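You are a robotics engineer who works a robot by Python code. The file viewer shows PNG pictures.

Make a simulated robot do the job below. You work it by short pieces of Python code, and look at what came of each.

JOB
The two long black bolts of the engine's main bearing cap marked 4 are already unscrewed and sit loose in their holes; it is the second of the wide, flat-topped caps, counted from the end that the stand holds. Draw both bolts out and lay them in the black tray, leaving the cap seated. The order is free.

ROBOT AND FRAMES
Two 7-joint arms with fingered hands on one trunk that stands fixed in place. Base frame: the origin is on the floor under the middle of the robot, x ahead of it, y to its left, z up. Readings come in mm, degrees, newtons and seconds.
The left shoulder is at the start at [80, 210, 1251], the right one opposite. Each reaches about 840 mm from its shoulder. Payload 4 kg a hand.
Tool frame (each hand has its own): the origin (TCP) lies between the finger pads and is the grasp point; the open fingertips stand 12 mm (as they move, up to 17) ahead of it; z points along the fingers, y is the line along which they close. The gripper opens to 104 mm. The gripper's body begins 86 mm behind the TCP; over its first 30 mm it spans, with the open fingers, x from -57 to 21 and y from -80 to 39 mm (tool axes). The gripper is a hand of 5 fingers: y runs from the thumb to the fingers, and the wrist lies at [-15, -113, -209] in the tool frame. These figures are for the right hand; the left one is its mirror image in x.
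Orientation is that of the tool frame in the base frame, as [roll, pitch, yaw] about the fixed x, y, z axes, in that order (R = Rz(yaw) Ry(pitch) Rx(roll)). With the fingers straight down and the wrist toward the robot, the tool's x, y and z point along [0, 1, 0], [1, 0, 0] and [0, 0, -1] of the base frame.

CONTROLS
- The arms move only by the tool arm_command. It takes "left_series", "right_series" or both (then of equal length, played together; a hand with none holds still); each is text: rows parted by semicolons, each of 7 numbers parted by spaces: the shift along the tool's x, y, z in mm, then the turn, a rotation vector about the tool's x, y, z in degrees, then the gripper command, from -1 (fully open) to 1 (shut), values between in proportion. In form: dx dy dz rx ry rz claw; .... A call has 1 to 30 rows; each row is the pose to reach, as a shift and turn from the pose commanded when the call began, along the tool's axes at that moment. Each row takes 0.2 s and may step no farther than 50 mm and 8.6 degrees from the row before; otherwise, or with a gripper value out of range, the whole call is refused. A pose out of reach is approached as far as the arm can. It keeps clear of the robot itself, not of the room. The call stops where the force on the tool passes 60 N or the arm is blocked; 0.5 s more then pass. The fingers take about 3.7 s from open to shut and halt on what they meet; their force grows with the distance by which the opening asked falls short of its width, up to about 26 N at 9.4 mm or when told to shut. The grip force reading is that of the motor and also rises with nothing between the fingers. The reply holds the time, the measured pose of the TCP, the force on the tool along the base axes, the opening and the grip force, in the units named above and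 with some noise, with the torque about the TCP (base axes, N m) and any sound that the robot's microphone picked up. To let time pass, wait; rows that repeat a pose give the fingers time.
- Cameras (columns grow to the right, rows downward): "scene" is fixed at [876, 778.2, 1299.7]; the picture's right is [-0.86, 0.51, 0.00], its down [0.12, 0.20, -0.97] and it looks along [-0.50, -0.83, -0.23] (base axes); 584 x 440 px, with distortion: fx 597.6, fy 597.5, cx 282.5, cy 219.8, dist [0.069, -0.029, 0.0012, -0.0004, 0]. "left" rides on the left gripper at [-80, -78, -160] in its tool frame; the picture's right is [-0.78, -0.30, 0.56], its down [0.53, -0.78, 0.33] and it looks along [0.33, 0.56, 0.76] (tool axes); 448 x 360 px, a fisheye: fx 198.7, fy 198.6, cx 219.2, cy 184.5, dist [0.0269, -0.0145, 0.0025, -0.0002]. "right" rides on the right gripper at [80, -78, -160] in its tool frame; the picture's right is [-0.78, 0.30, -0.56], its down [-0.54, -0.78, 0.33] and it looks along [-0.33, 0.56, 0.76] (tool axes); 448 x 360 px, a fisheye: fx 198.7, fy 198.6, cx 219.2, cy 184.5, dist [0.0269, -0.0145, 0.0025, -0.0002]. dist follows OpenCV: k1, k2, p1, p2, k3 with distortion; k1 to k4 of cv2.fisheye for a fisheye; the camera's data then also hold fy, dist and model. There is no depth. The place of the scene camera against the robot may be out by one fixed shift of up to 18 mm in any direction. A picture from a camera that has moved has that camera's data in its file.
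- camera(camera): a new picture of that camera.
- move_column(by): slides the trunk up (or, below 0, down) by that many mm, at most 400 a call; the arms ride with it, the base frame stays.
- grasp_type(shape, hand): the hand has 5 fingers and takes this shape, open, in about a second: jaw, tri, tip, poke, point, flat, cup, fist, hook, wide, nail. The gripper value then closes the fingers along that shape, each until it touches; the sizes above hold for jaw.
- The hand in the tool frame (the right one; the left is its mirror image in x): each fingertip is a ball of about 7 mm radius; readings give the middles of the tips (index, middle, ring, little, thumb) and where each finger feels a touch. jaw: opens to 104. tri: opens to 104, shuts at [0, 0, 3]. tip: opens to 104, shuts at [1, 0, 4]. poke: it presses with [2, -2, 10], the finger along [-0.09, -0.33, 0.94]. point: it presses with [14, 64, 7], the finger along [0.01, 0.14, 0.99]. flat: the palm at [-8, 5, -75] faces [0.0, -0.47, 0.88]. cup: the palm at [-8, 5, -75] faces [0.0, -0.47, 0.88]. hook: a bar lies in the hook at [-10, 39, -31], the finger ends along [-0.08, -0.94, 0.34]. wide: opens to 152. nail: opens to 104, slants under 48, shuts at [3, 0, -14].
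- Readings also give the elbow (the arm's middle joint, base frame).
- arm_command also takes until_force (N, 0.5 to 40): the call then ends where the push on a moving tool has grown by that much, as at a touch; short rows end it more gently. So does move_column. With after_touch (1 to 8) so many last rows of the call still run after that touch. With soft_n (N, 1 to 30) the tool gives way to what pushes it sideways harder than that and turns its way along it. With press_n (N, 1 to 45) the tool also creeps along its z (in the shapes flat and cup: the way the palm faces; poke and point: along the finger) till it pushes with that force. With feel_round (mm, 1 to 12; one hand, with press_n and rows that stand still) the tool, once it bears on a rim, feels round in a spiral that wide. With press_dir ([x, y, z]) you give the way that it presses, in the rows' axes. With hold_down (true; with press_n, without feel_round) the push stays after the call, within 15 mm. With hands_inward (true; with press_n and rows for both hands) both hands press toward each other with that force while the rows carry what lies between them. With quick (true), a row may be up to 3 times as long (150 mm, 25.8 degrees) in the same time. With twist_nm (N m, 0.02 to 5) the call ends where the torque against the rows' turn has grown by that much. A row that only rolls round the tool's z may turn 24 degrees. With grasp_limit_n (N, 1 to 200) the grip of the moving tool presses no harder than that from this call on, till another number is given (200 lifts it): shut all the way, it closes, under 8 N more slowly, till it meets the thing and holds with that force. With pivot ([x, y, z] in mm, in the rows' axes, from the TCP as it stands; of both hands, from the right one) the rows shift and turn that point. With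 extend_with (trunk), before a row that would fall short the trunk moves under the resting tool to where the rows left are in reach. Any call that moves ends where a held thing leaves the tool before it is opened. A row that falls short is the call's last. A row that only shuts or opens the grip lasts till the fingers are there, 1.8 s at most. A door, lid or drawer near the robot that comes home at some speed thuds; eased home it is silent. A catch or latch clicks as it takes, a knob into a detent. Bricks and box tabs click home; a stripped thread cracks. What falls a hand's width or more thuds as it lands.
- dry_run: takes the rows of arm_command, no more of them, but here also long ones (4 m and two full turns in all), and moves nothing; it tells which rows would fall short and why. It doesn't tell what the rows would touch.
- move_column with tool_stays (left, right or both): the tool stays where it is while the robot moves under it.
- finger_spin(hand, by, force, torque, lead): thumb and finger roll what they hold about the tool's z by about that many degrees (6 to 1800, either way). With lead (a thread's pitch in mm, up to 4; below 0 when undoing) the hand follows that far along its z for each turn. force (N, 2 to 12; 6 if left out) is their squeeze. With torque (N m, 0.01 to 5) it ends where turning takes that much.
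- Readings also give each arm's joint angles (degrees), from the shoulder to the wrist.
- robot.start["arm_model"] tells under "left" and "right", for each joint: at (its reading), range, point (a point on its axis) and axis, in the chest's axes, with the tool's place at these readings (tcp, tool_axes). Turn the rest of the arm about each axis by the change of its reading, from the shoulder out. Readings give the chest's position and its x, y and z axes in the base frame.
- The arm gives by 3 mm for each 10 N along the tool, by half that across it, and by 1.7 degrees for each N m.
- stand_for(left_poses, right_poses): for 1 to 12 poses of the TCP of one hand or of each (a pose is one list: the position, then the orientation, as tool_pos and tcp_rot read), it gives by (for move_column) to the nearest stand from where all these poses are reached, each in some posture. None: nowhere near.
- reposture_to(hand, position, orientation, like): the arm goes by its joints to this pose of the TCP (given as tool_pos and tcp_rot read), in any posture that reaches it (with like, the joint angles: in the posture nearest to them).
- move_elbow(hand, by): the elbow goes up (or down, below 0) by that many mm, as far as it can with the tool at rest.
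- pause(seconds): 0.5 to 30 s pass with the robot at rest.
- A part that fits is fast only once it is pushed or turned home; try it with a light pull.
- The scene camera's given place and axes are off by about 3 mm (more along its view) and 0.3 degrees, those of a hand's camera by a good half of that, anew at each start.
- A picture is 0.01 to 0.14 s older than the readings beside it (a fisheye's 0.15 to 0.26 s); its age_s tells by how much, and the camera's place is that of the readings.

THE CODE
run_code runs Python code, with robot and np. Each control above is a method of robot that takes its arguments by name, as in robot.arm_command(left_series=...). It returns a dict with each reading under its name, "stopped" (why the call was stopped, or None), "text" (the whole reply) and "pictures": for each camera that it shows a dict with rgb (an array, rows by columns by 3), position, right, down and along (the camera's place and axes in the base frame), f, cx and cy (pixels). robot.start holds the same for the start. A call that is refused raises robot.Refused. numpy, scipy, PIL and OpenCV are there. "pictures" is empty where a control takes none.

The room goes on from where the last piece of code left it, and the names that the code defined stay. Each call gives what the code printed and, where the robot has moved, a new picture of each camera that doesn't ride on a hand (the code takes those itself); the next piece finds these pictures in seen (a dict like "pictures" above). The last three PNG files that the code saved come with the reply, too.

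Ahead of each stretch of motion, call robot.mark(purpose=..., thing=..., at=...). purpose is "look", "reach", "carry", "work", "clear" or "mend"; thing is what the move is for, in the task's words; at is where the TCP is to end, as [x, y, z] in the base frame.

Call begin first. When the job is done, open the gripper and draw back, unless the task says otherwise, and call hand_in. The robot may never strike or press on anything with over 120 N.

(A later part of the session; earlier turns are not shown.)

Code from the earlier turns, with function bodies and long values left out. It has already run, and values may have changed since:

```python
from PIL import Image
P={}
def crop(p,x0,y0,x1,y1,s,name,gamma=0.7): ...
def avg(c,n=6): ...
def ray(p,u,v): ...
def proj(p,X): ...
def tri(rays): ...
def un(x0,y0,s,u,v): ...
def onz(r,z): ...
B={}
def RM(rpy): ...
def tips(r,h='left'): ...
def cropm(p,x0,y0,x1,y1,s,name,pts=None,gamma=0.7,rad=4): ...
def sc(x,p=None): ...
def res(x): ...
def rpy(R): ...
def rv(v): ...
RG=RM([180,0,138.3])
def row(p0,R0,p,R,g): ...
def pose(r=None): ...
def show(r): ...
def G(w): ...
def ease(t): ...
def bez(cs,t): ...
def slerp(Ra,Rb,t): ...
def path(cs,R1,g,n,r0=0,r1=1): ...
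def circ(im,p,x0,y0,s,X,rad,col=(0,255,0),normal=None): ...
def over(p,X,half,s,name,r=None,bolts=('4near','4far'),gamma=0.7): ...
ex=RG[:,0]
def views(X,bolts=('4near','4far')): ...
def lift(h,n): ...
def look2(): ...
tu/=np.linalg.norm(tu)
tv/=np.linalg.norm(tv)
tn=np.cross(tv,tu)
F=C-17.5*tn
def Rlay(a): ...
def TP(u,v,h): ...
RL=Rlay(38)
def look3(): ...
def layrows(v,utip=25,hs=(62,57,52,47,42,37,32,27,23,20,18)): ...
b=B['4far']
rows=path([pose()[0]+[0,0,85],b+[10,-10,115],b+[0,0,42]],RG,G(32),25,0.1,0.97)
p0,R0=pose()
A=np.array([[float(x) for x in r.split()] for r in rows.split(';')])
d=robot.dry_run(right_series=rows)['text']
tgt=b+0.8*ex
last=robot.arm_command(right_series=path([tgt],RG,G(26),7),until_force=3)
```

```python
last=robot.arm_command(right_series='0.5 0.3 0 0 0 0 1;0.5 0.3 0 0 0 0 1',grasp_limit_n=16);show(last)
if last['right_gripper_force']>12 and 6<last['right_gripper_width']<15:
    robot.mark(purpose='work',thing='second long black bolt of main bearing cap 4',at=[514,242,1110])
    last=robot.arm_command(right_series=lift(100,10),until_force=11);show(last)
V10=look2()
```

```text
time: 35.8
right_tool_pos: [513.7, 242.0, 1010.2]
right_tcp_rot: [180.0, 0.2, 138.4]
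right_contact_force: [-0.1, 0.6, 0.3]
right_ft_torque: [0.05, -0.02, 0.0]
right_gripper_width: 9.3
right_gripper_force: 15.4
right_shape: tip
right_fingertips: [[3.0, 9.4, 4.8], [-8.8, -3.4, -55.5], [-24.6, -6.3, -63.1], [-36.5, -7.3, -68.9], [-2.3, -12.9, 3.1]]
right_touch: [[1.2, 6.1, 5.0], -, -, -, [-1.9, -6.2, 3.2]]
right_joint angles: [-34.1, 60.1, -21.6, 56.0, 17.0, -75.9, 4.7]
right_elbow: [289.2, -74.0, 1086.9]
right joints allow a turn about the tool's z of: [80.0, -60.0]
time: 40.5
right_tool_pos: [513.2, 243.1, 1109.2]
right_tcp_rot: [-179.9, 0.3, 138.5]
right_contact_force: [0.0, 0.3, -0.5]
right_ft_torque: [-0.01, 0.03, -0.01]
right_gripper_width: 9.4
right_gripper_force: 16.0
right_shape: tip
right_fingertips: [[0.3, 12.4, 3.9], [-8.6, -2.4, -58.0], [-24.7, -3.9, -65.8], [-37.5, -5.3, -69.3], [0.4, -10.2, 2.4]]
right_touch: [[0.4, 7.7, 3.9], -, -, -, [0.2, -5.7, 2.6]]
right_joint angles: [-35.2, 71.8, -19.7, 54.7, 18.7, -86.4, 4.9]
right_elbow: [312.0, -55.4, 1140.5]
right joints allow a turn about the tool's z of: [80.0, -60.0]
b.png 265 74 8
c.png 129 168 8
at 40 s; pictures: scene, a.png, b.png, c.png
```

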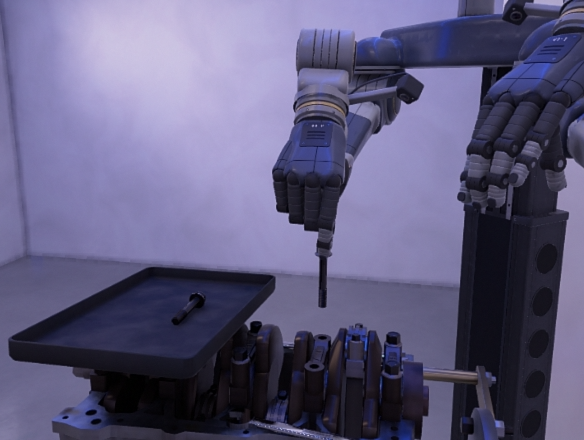

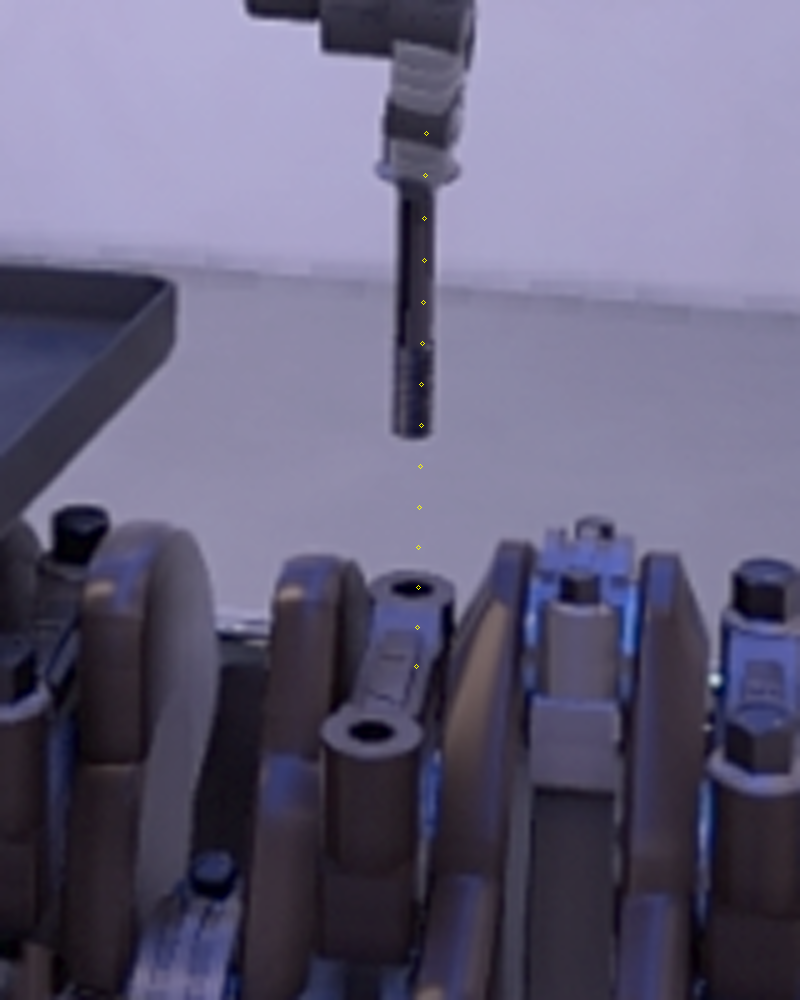

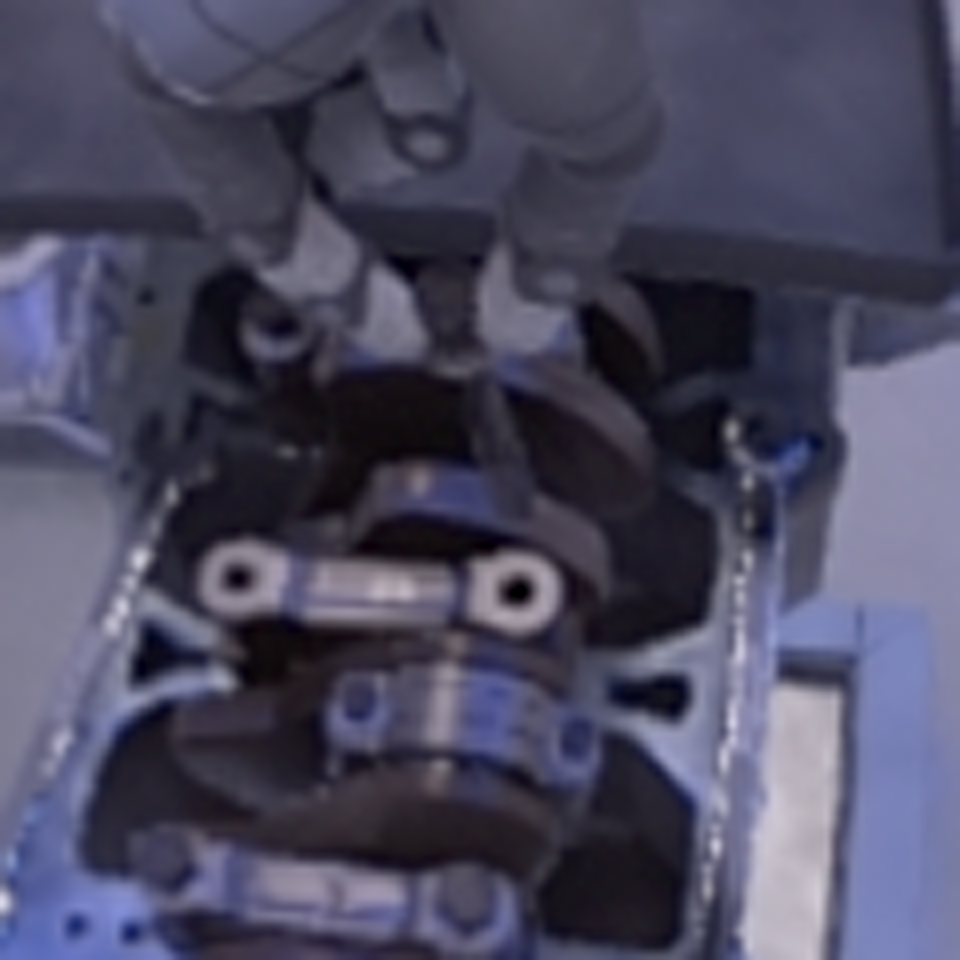

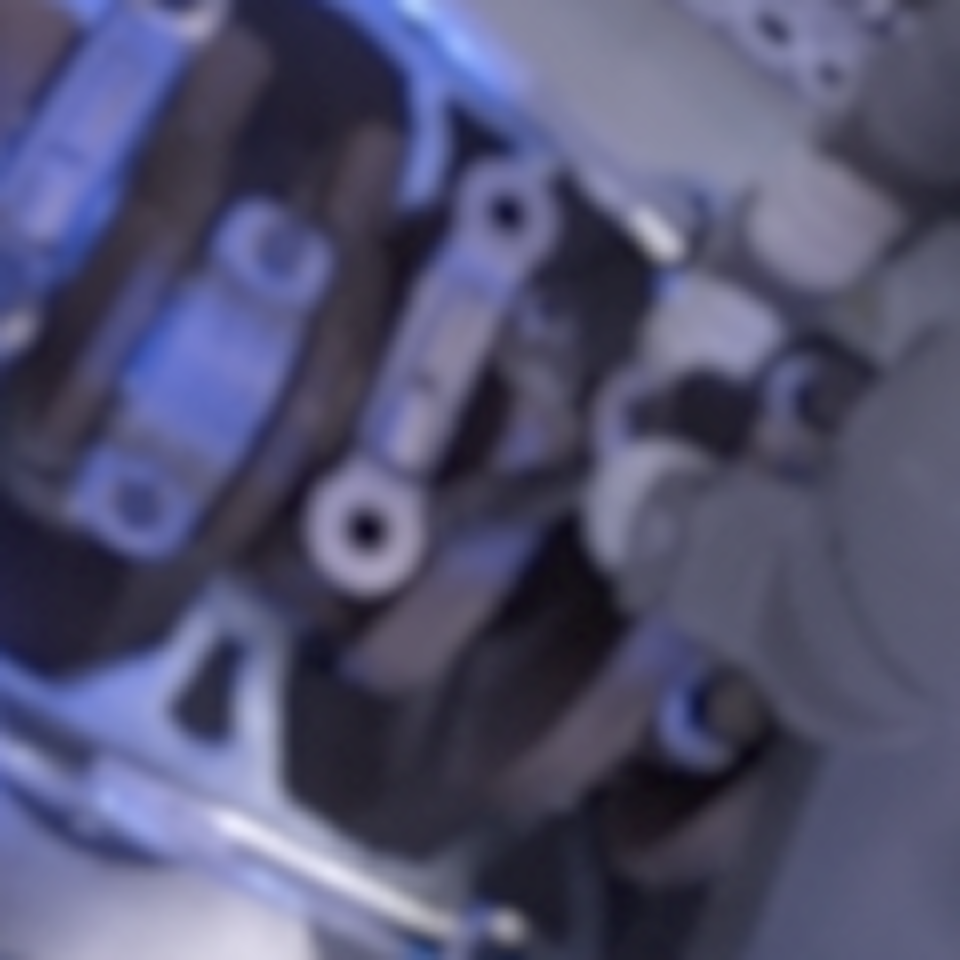

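```python
pre=TP(1-58,12,66)
p0,R0=pose()
rows=path([p0+[10,-10,55],pre+[-25,25,70],pre],RL,1,23,0.04,1)
A=np.array([[float(x) for x in r.split()] for r in rows.split(';')])
M=np.stack([tu,tv,tn],1)
print(np.linalg.norm(np.diff(A[:,3:6],axis=0),axis=1).max())
ok=True
for a in A:
    R=R0@rv(a[3:6]);p=p0+R0@a[:3];t=(p+R@[0,0,74]-F)@M
    print(t,end=' ')
    if -105<t[1]<-12 and t[2]<32: ok=False
d=robot.dry_run(right_series=rows)['text'];print(d,ok)
if ok and d.startswith('every row'):
    robot.mark(purpose='carry',thing='second long black bolt to the black tray',at=[float(x) for x in TP(-70,12,17).round()])
    last=robot.arm_command(right_series=rows);show(last)
    V11=look3()
```

```text
7.15771611619237
[ -38.5 -179.    12.9] [ -38.  -178.6   15.4] [ -36.9 -177.9   19.2] [ -35.2 -176.6   23.9] [ -33.1 -173.9   29.2] [ -30.7 -169.5   34.7] [ -28.  -163.1   40.2] [ -25.1 -154.3   45.1] [ -22.2 -143.3   49.3] [ -19.3 -130.2   52.6] [ -16.4 -115.4   54.8] [-13.6 -99.4  55.6] [-11.  -82.8  55.2] [ -8.6 -66.3  53.5] [ -6.5 -50.5  50.6] [ -4.6 -35.9  46.7] [ -3.  -23.   42.1] [ -1.7 -12.1  37.1] [-0.6 -3.2 32.1] [ 0.2  3.5 27.5] [ 0.8  8.2 23.8] [ 1.2 11.1 21.3] [ 1.3 12.  20.4] every row is in reach
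right fingertips at the last pose, as now bent (base frame): [[645.0, 86.0, 1085.0], [594.0, 55.0, 1112.0], [583.0, 46.0, 1103.0], [575.0, 39.0, 1095.0], [627.0, 101.0, 1085.0]] True
time: 45.5
right_tool_pos: [634.6, 92.6, 1088.0]
right_tcp_rot: [-179.7, -55.8, 45.2]
right_contact_force: [-0.3, -0.3, -0.9]
right_ft_torque: [0.0, 0.03, 0.02]
right_gripper_width: 9.4
right_gripper_force: 16.2
right_shape: tip
right_fingertips: [[0.3, 12.4, 3.9], [-8.6, -2.4, -58.0], [-24.7, -3.9, -65.8], [-37.5, -5.3, -69.3], [0.4, -10.2, 2.4]]
right_touch: [[1.3, 8.1, 4.0], -, -, -, [0.4, -7.1, 3.3]]
right_joint angles: [-33.3, 41.7, -4.1, 81.3, -30.2, -68.2, 99.2]
right_elbow: [235.8, -108.0, 1013.0]
right joints allow a turn about the tool's z of: [140.0, -240.0]
b.png 254 5 8
c.png 106 166 6
at 45 s; pictures: scene, a.png, b.png, c.png
```

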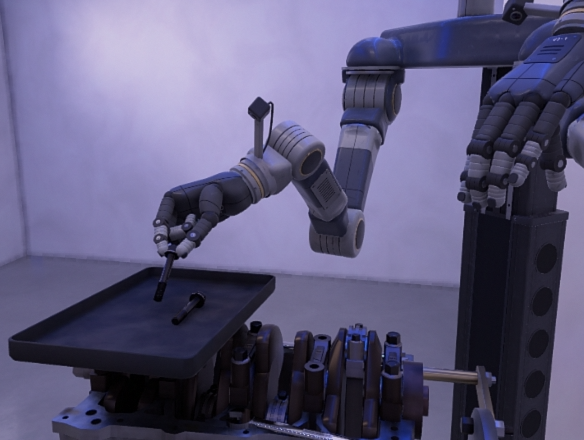

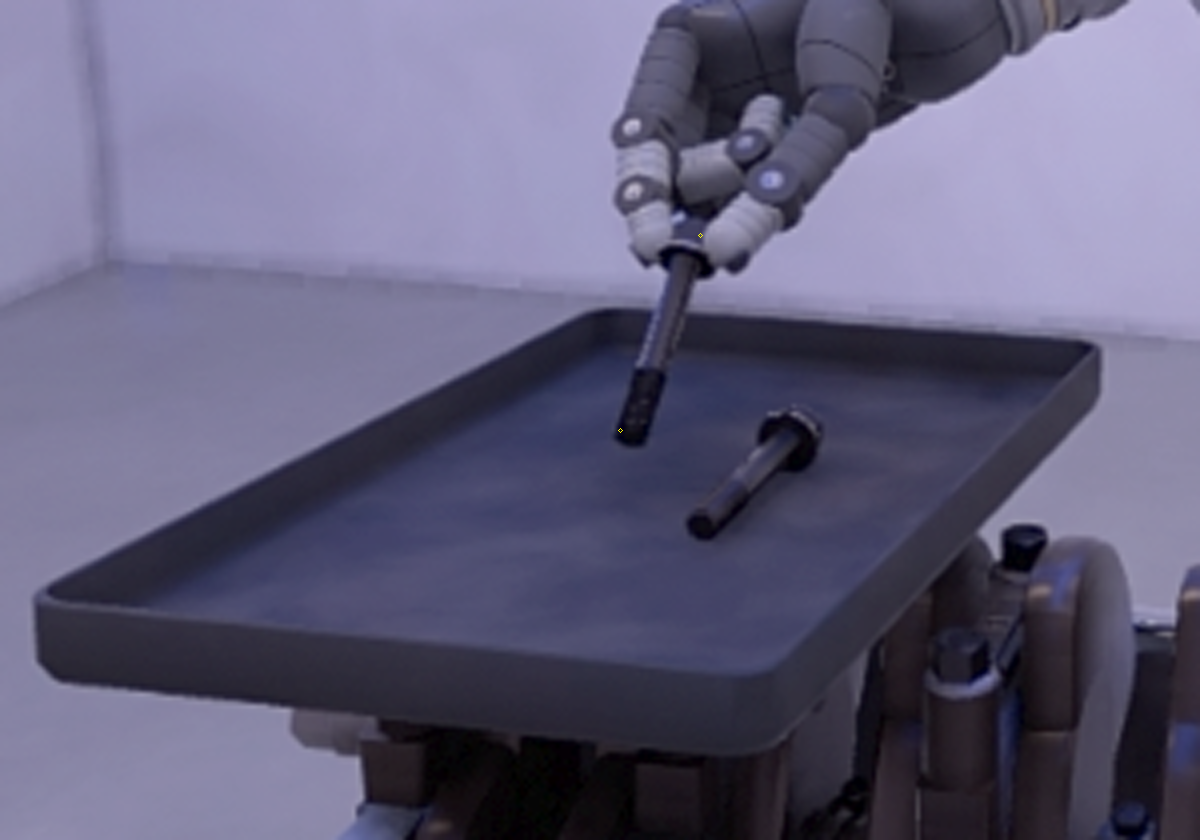

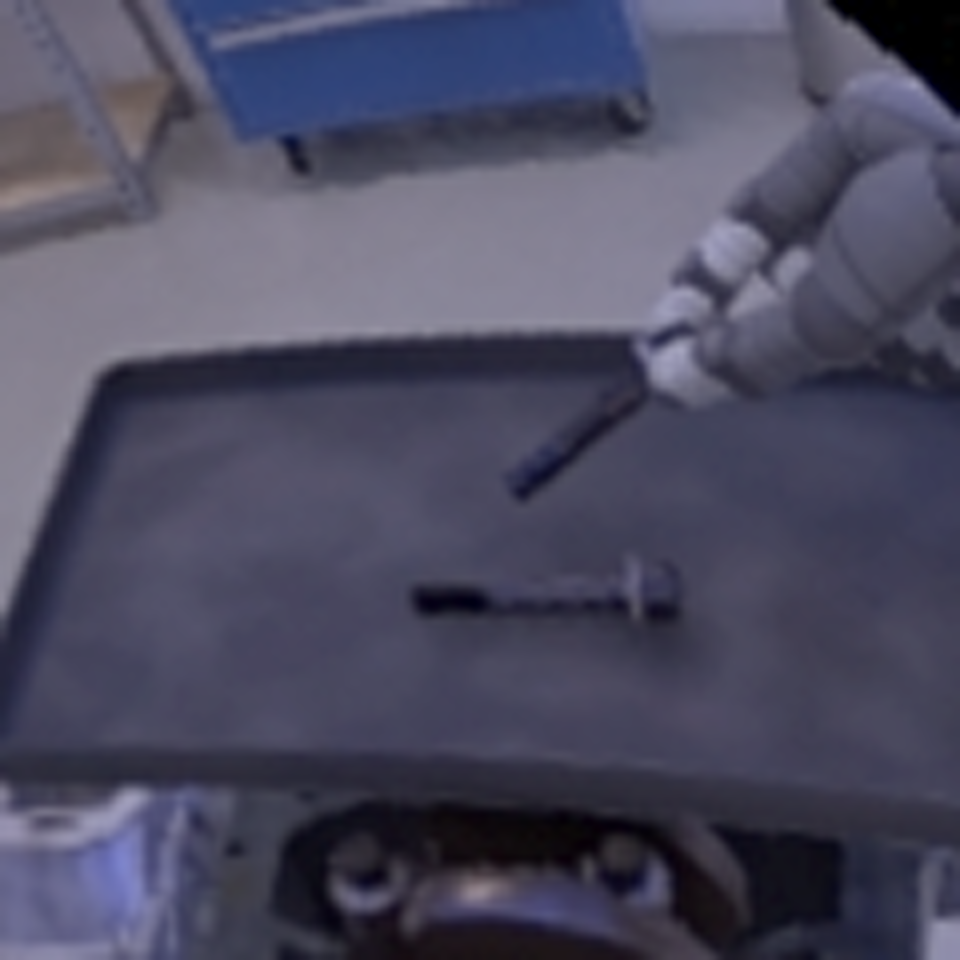

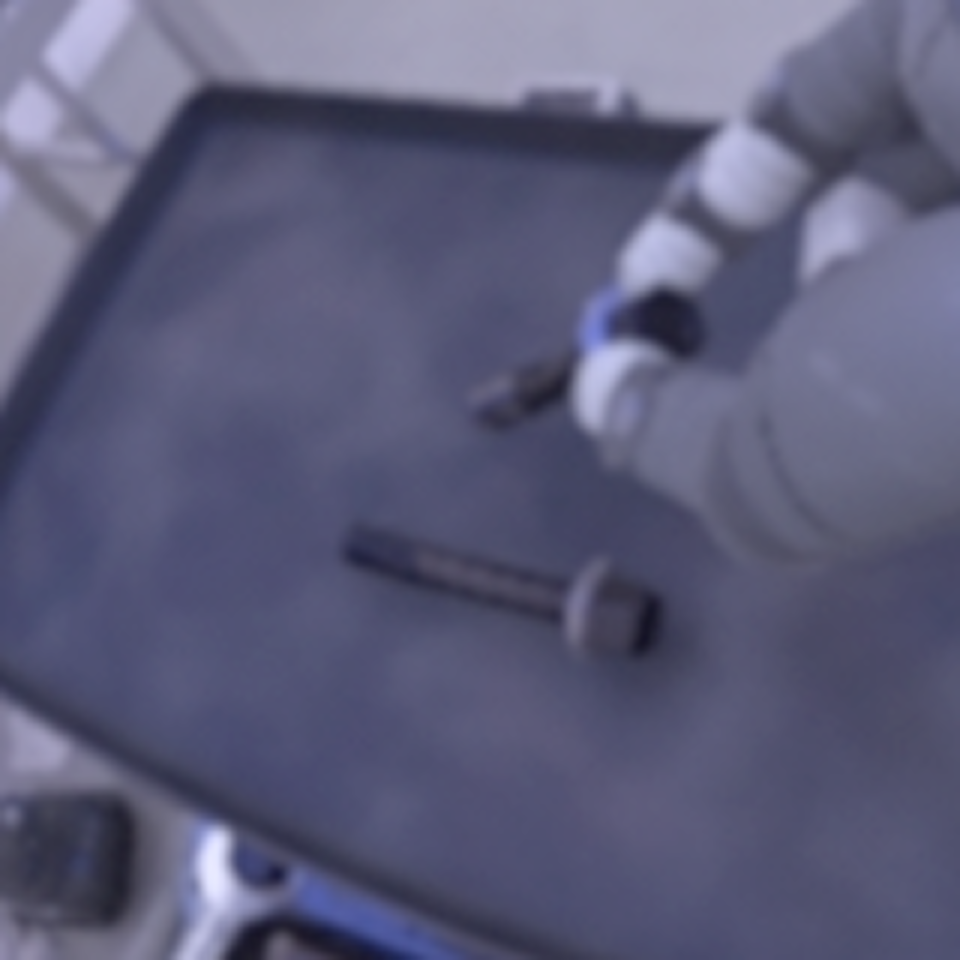

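```python
p0,R0=pose();rows=[]
hs=(62,57,52,47,42,37,32,27,23,20,17.5)
aa=(38,38,38,39,41,43,45,47,48.5,49.5,50)
ut=(2,3,4,4,4,4,4,4,4,4,4)
for h,a,u in zip(hs,aa,ut):
    s=min(np.radians(38),np.arcsin((h-6.2)/70))
    p=TP(u-2.8-70*np.cos(s),13,h);R=Rlay(a)
    rows.append(row(p0,R0,p,R,1))
print((p+R@[-53,22,-50]-F)@M,(p+R@[-58,15,-90]-F)@M)
last=robot.arm_command(right_series=';'.join(rows),until_force=4,grasp_limit_n=8);show(last)
print((pose()[0]-F)@M)
V12=look3()
```

```text
[-140.6   35.    21.7] [-170.2   28.    49.2]
time: 48.2
right_tool_pos: [628.4, 85.4, 1036.8]
right_tcp_rot: [-179.2, -44.1, 44.7]
right_contact_force: [0.3, -0.3, -0.9]
right_ft_torque: [0.04, 0.01, 0.03]
right_gripper_width: 10.0
right_gripper_force: 8.0
right_shape: tip
right_fingertips: [[0.8, 10.5, 3.9], [-8.6, -2.4, -58.0], [-24.7, -3.9, -65.8], [-37.5, -5.3, -69.3], [1.9, -14.0, 3.6]]
right_touch: [[1.2, 6.4, 4.1], -, -, -, [2.0, -7.8, 4.2]]
right_joint angles: [-33.6, 42.5, -4.3, 76.1, -29.8, -74.2, 94.6]
right_elbow: [238.1, -104.6, 1015.1]
right joints allow a turn about the tool's z of: [120.0, -250.0]
[-69.6  13.1  17. ]
b.png 255 5 8
c.png 73 141 6
at 48 s; pictures: scene, a.png, b.png, c.png
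```

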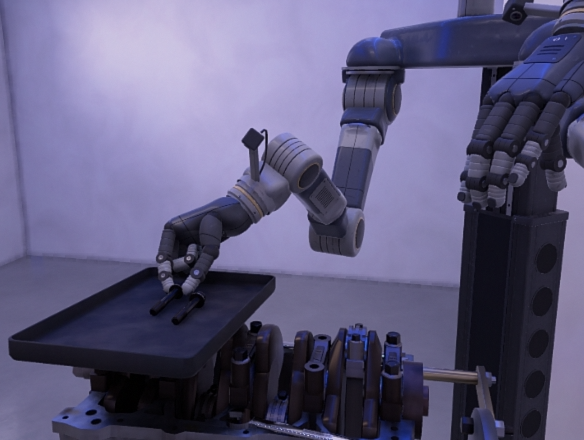

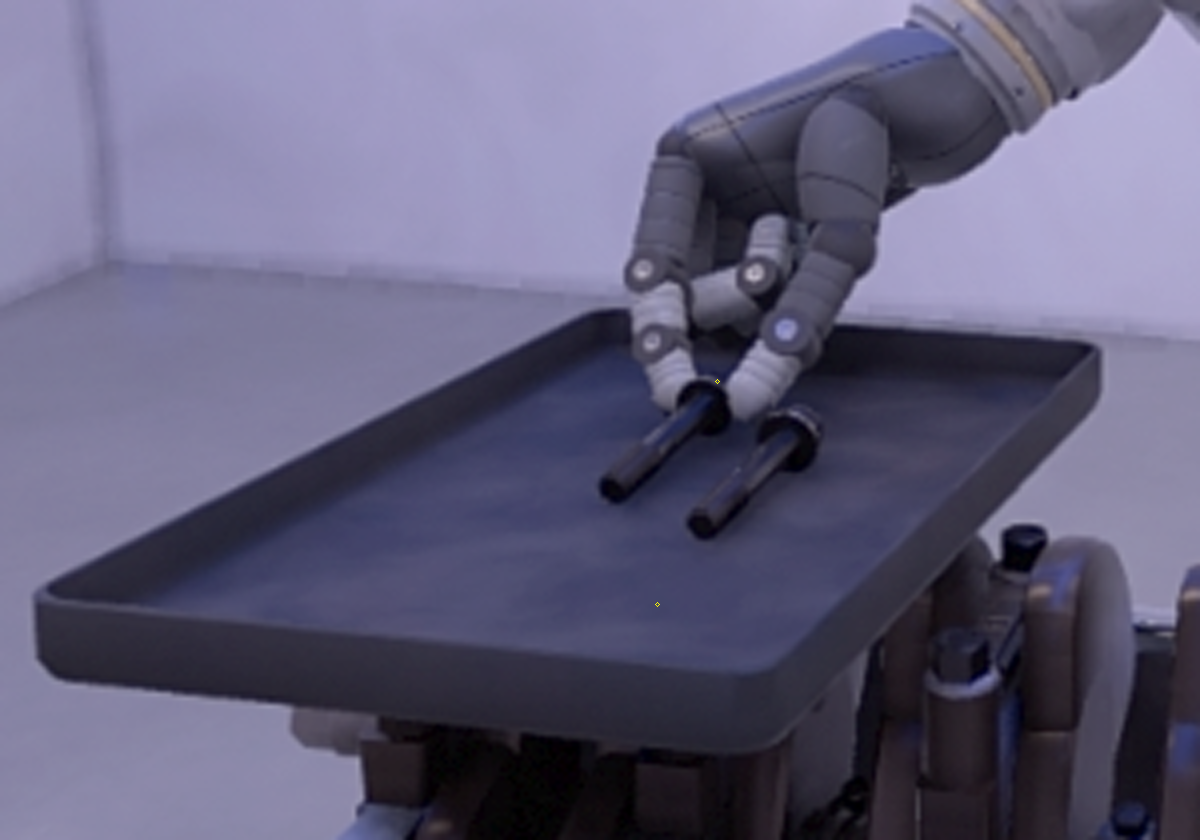

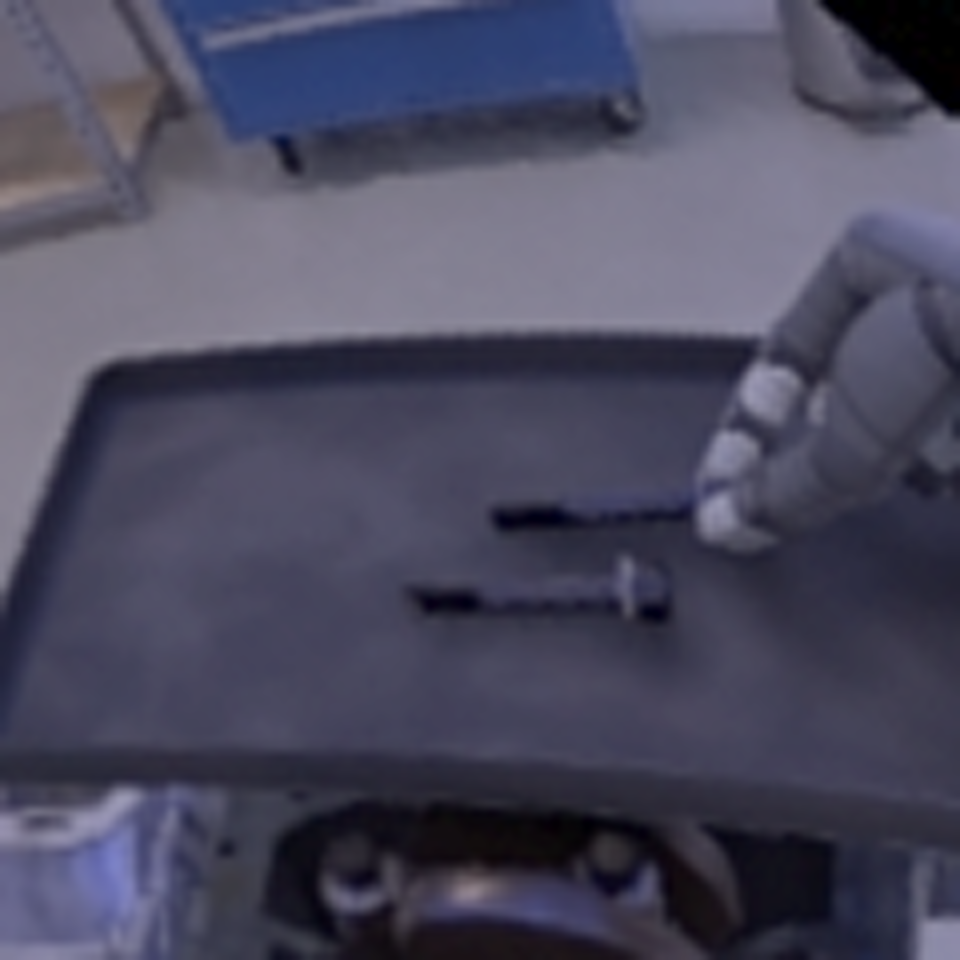

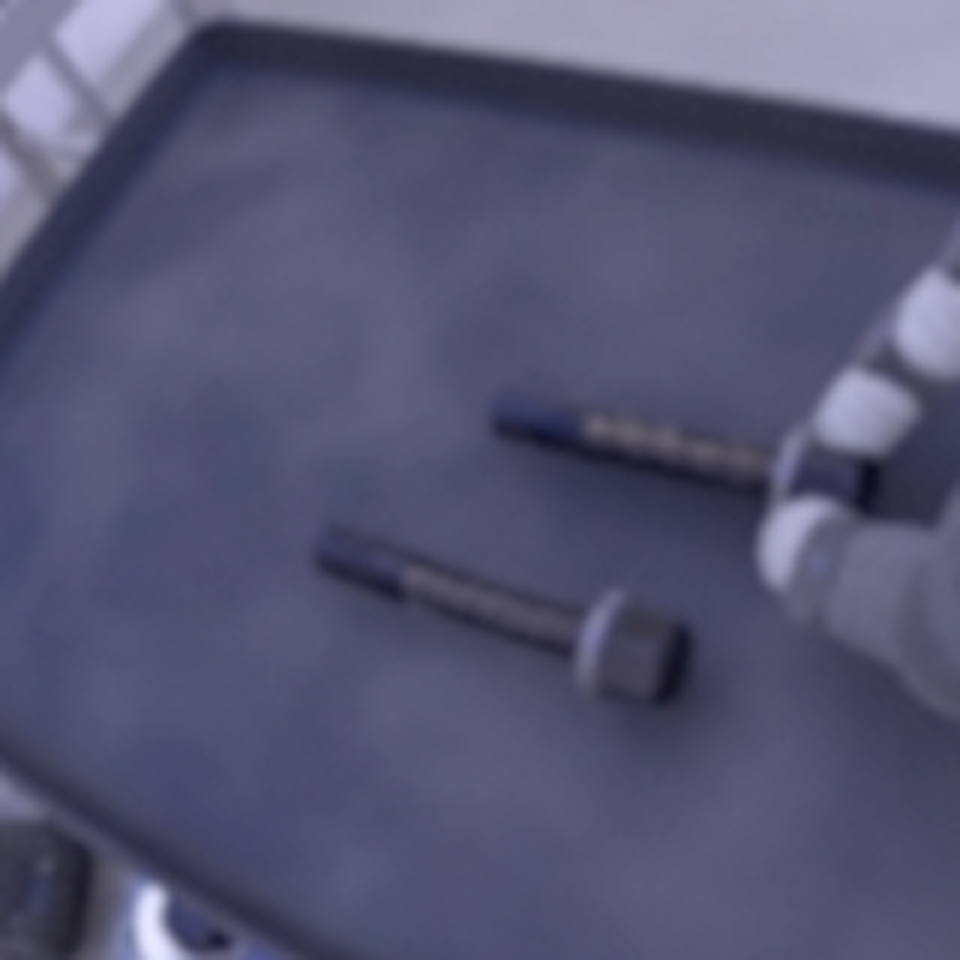

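```python
p0,R0=pose();end=p0+[-70,-110,140]
robot.mark(purpose='clear',thing='second long black bolt, laid in the black tray',at=[float(x) for x in end.round()])
rows=[f'0 0 0 0 0 0 {G(30):.3f}']
n=17
for i in range(1,n+1):
    p=bez([p0,p0+[0,0,110],end],ease(i/n))
    rows.append(row(p0,R0,p,R0,G(30) if p[2]-p0[2]<25 else -1))
last=robot.arm_command(right_series=';'.join(rows));show(last)
V={c:avg(c,4) for c in['scene','left']}
a=cropm(P['scene'],0,250,440,440,3,None);b_=cropm(V['scene'],0,250,440,440,3,None)
Image.fromarray(np.vstack([a,b_])).save('a.png')
Image.fromarray(np.hstack([cropm(P['left'],240,35,400,235,5,None),cropm(V['left'],240,35,400,235,5,None)])).save('b.png')
```

```text
time: 53.0
right_tool_pos: [558.0, -24.0, 1176.6]
right_tcp_rot: [-179.2, -44.1, 44.7]
right_contact_force: [-0.3, 0.1, 0.0]
right_ft_torque: [-0.02, 0.03, -0.02]
right_gripper_width: 92.7
right_gripper_force: 0.0
right_shape: tip
right_fingertips: [[0.5, 57.7, 1.8], [-8.7, -3.5, -47.5], [-24.8, -6.8, -55.0], [-37.0, -7.2, -61.4], [-0.6, -60.4, 1.2]]
right_joint angles: [-28.0, 48.8, -0.2, 105.7, -24.5, -102.6, 71.4]
right_elbow: [267.2, -110.3, 1039.9]
right joints allow a turn about the tool's z of: [100.0, -270.0]
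at 56 s; pictures: scene, a.png, b.png
```

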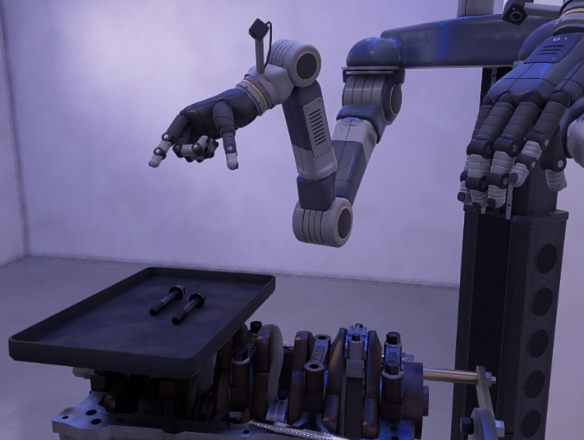

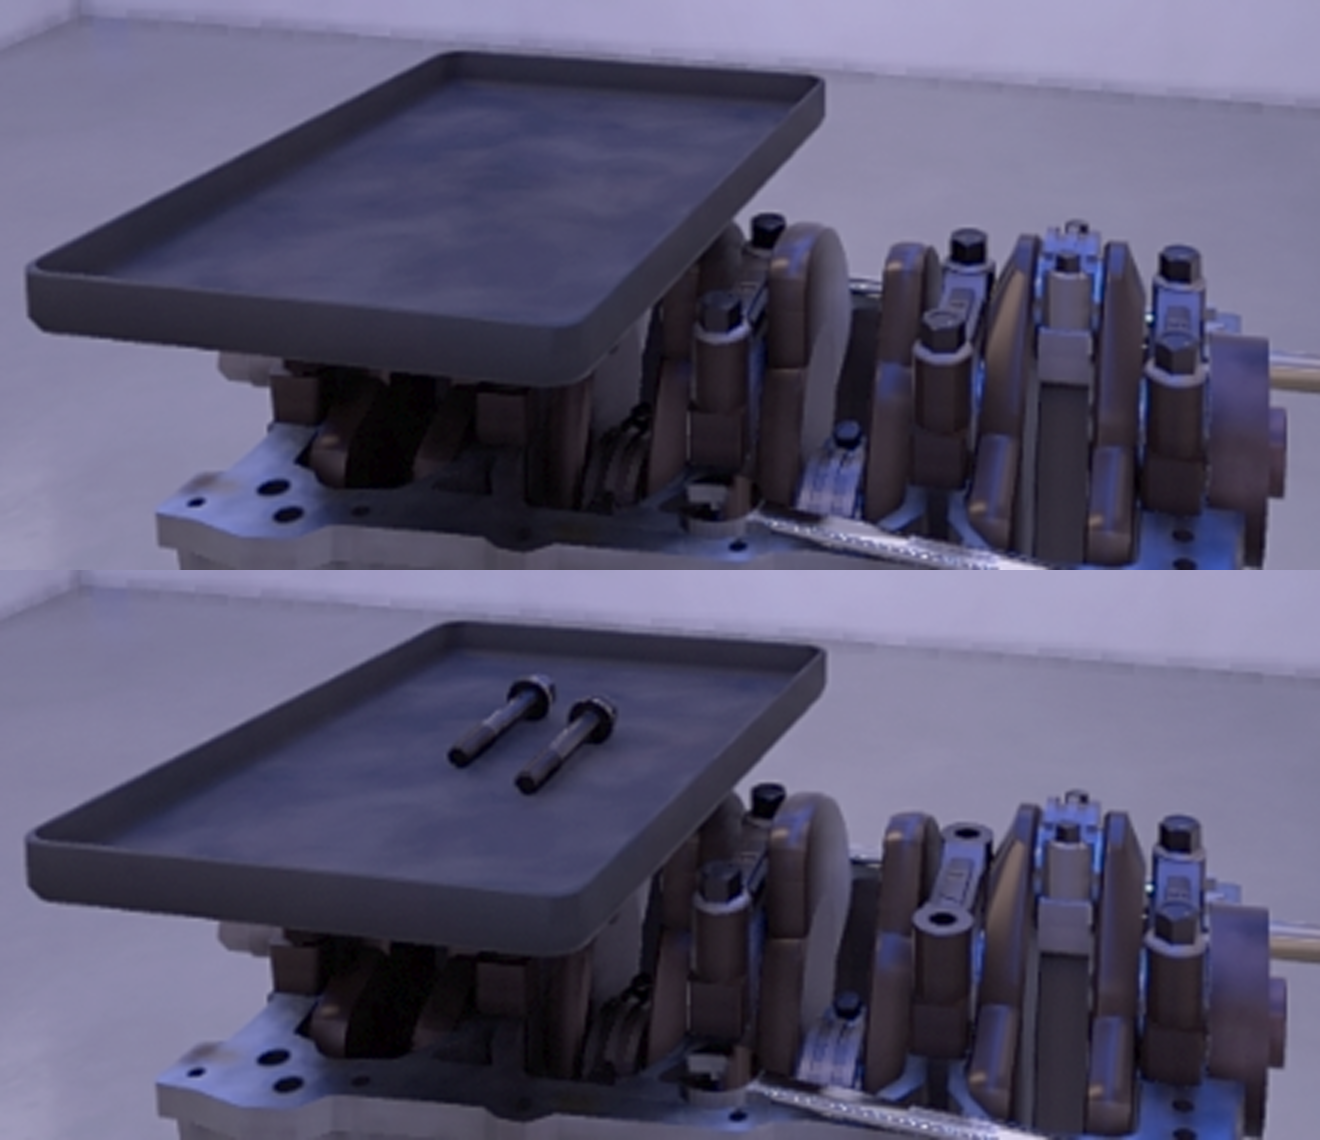

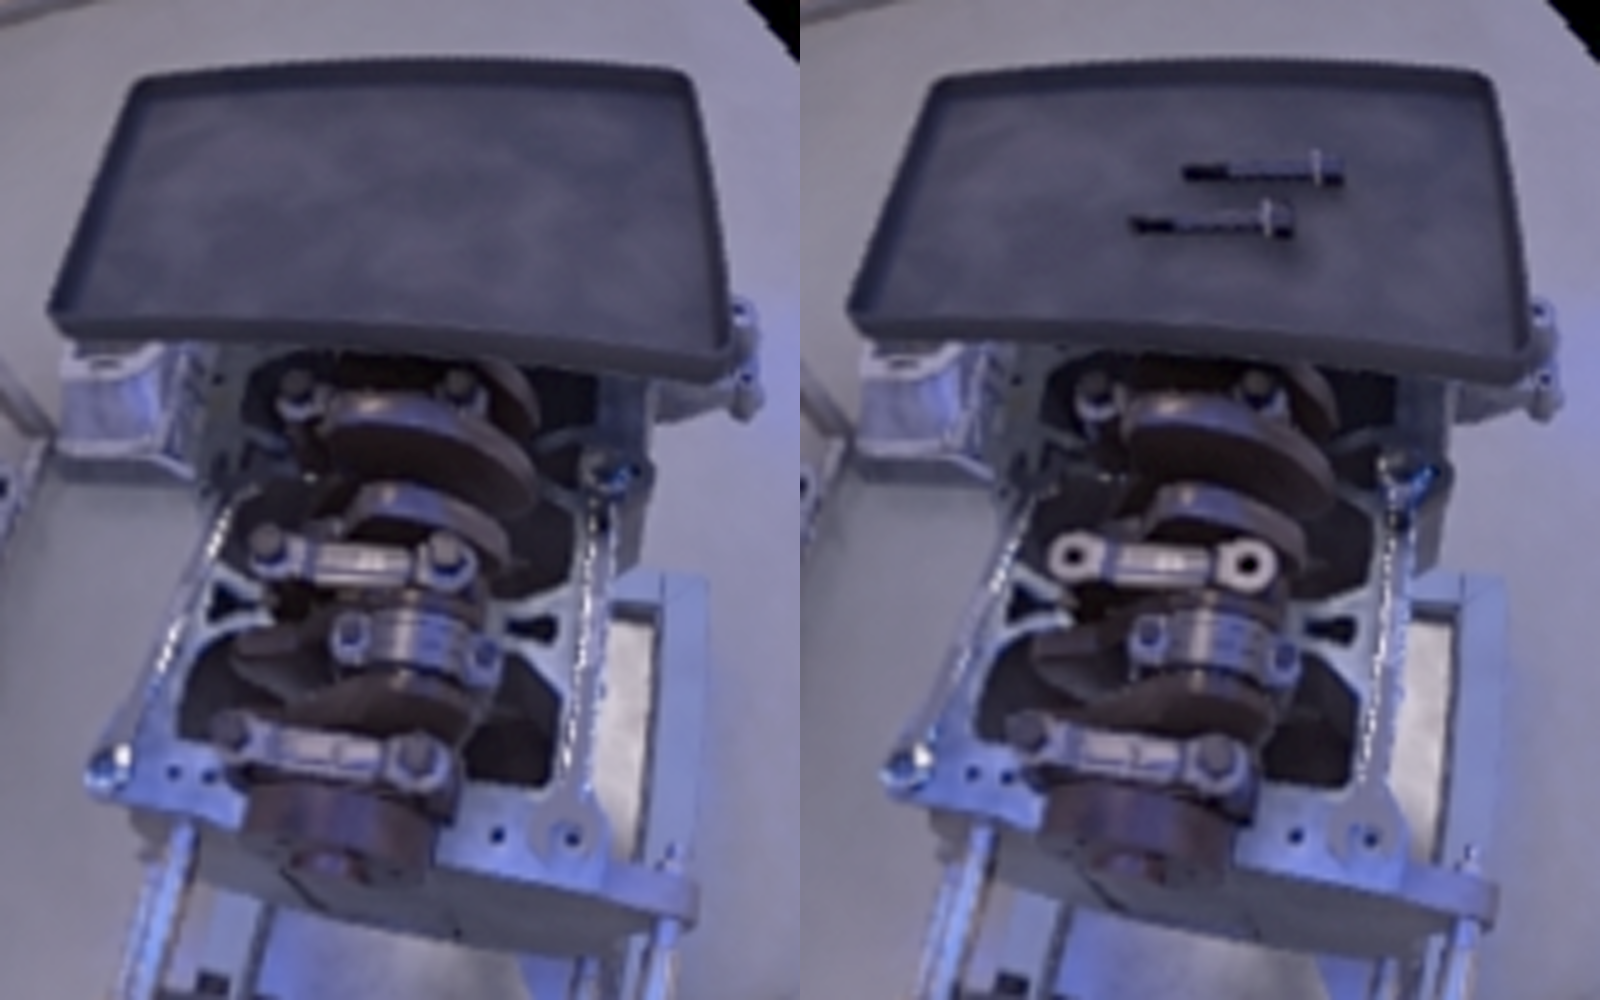

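Request:
hand_in()

```text
Handed in.
```

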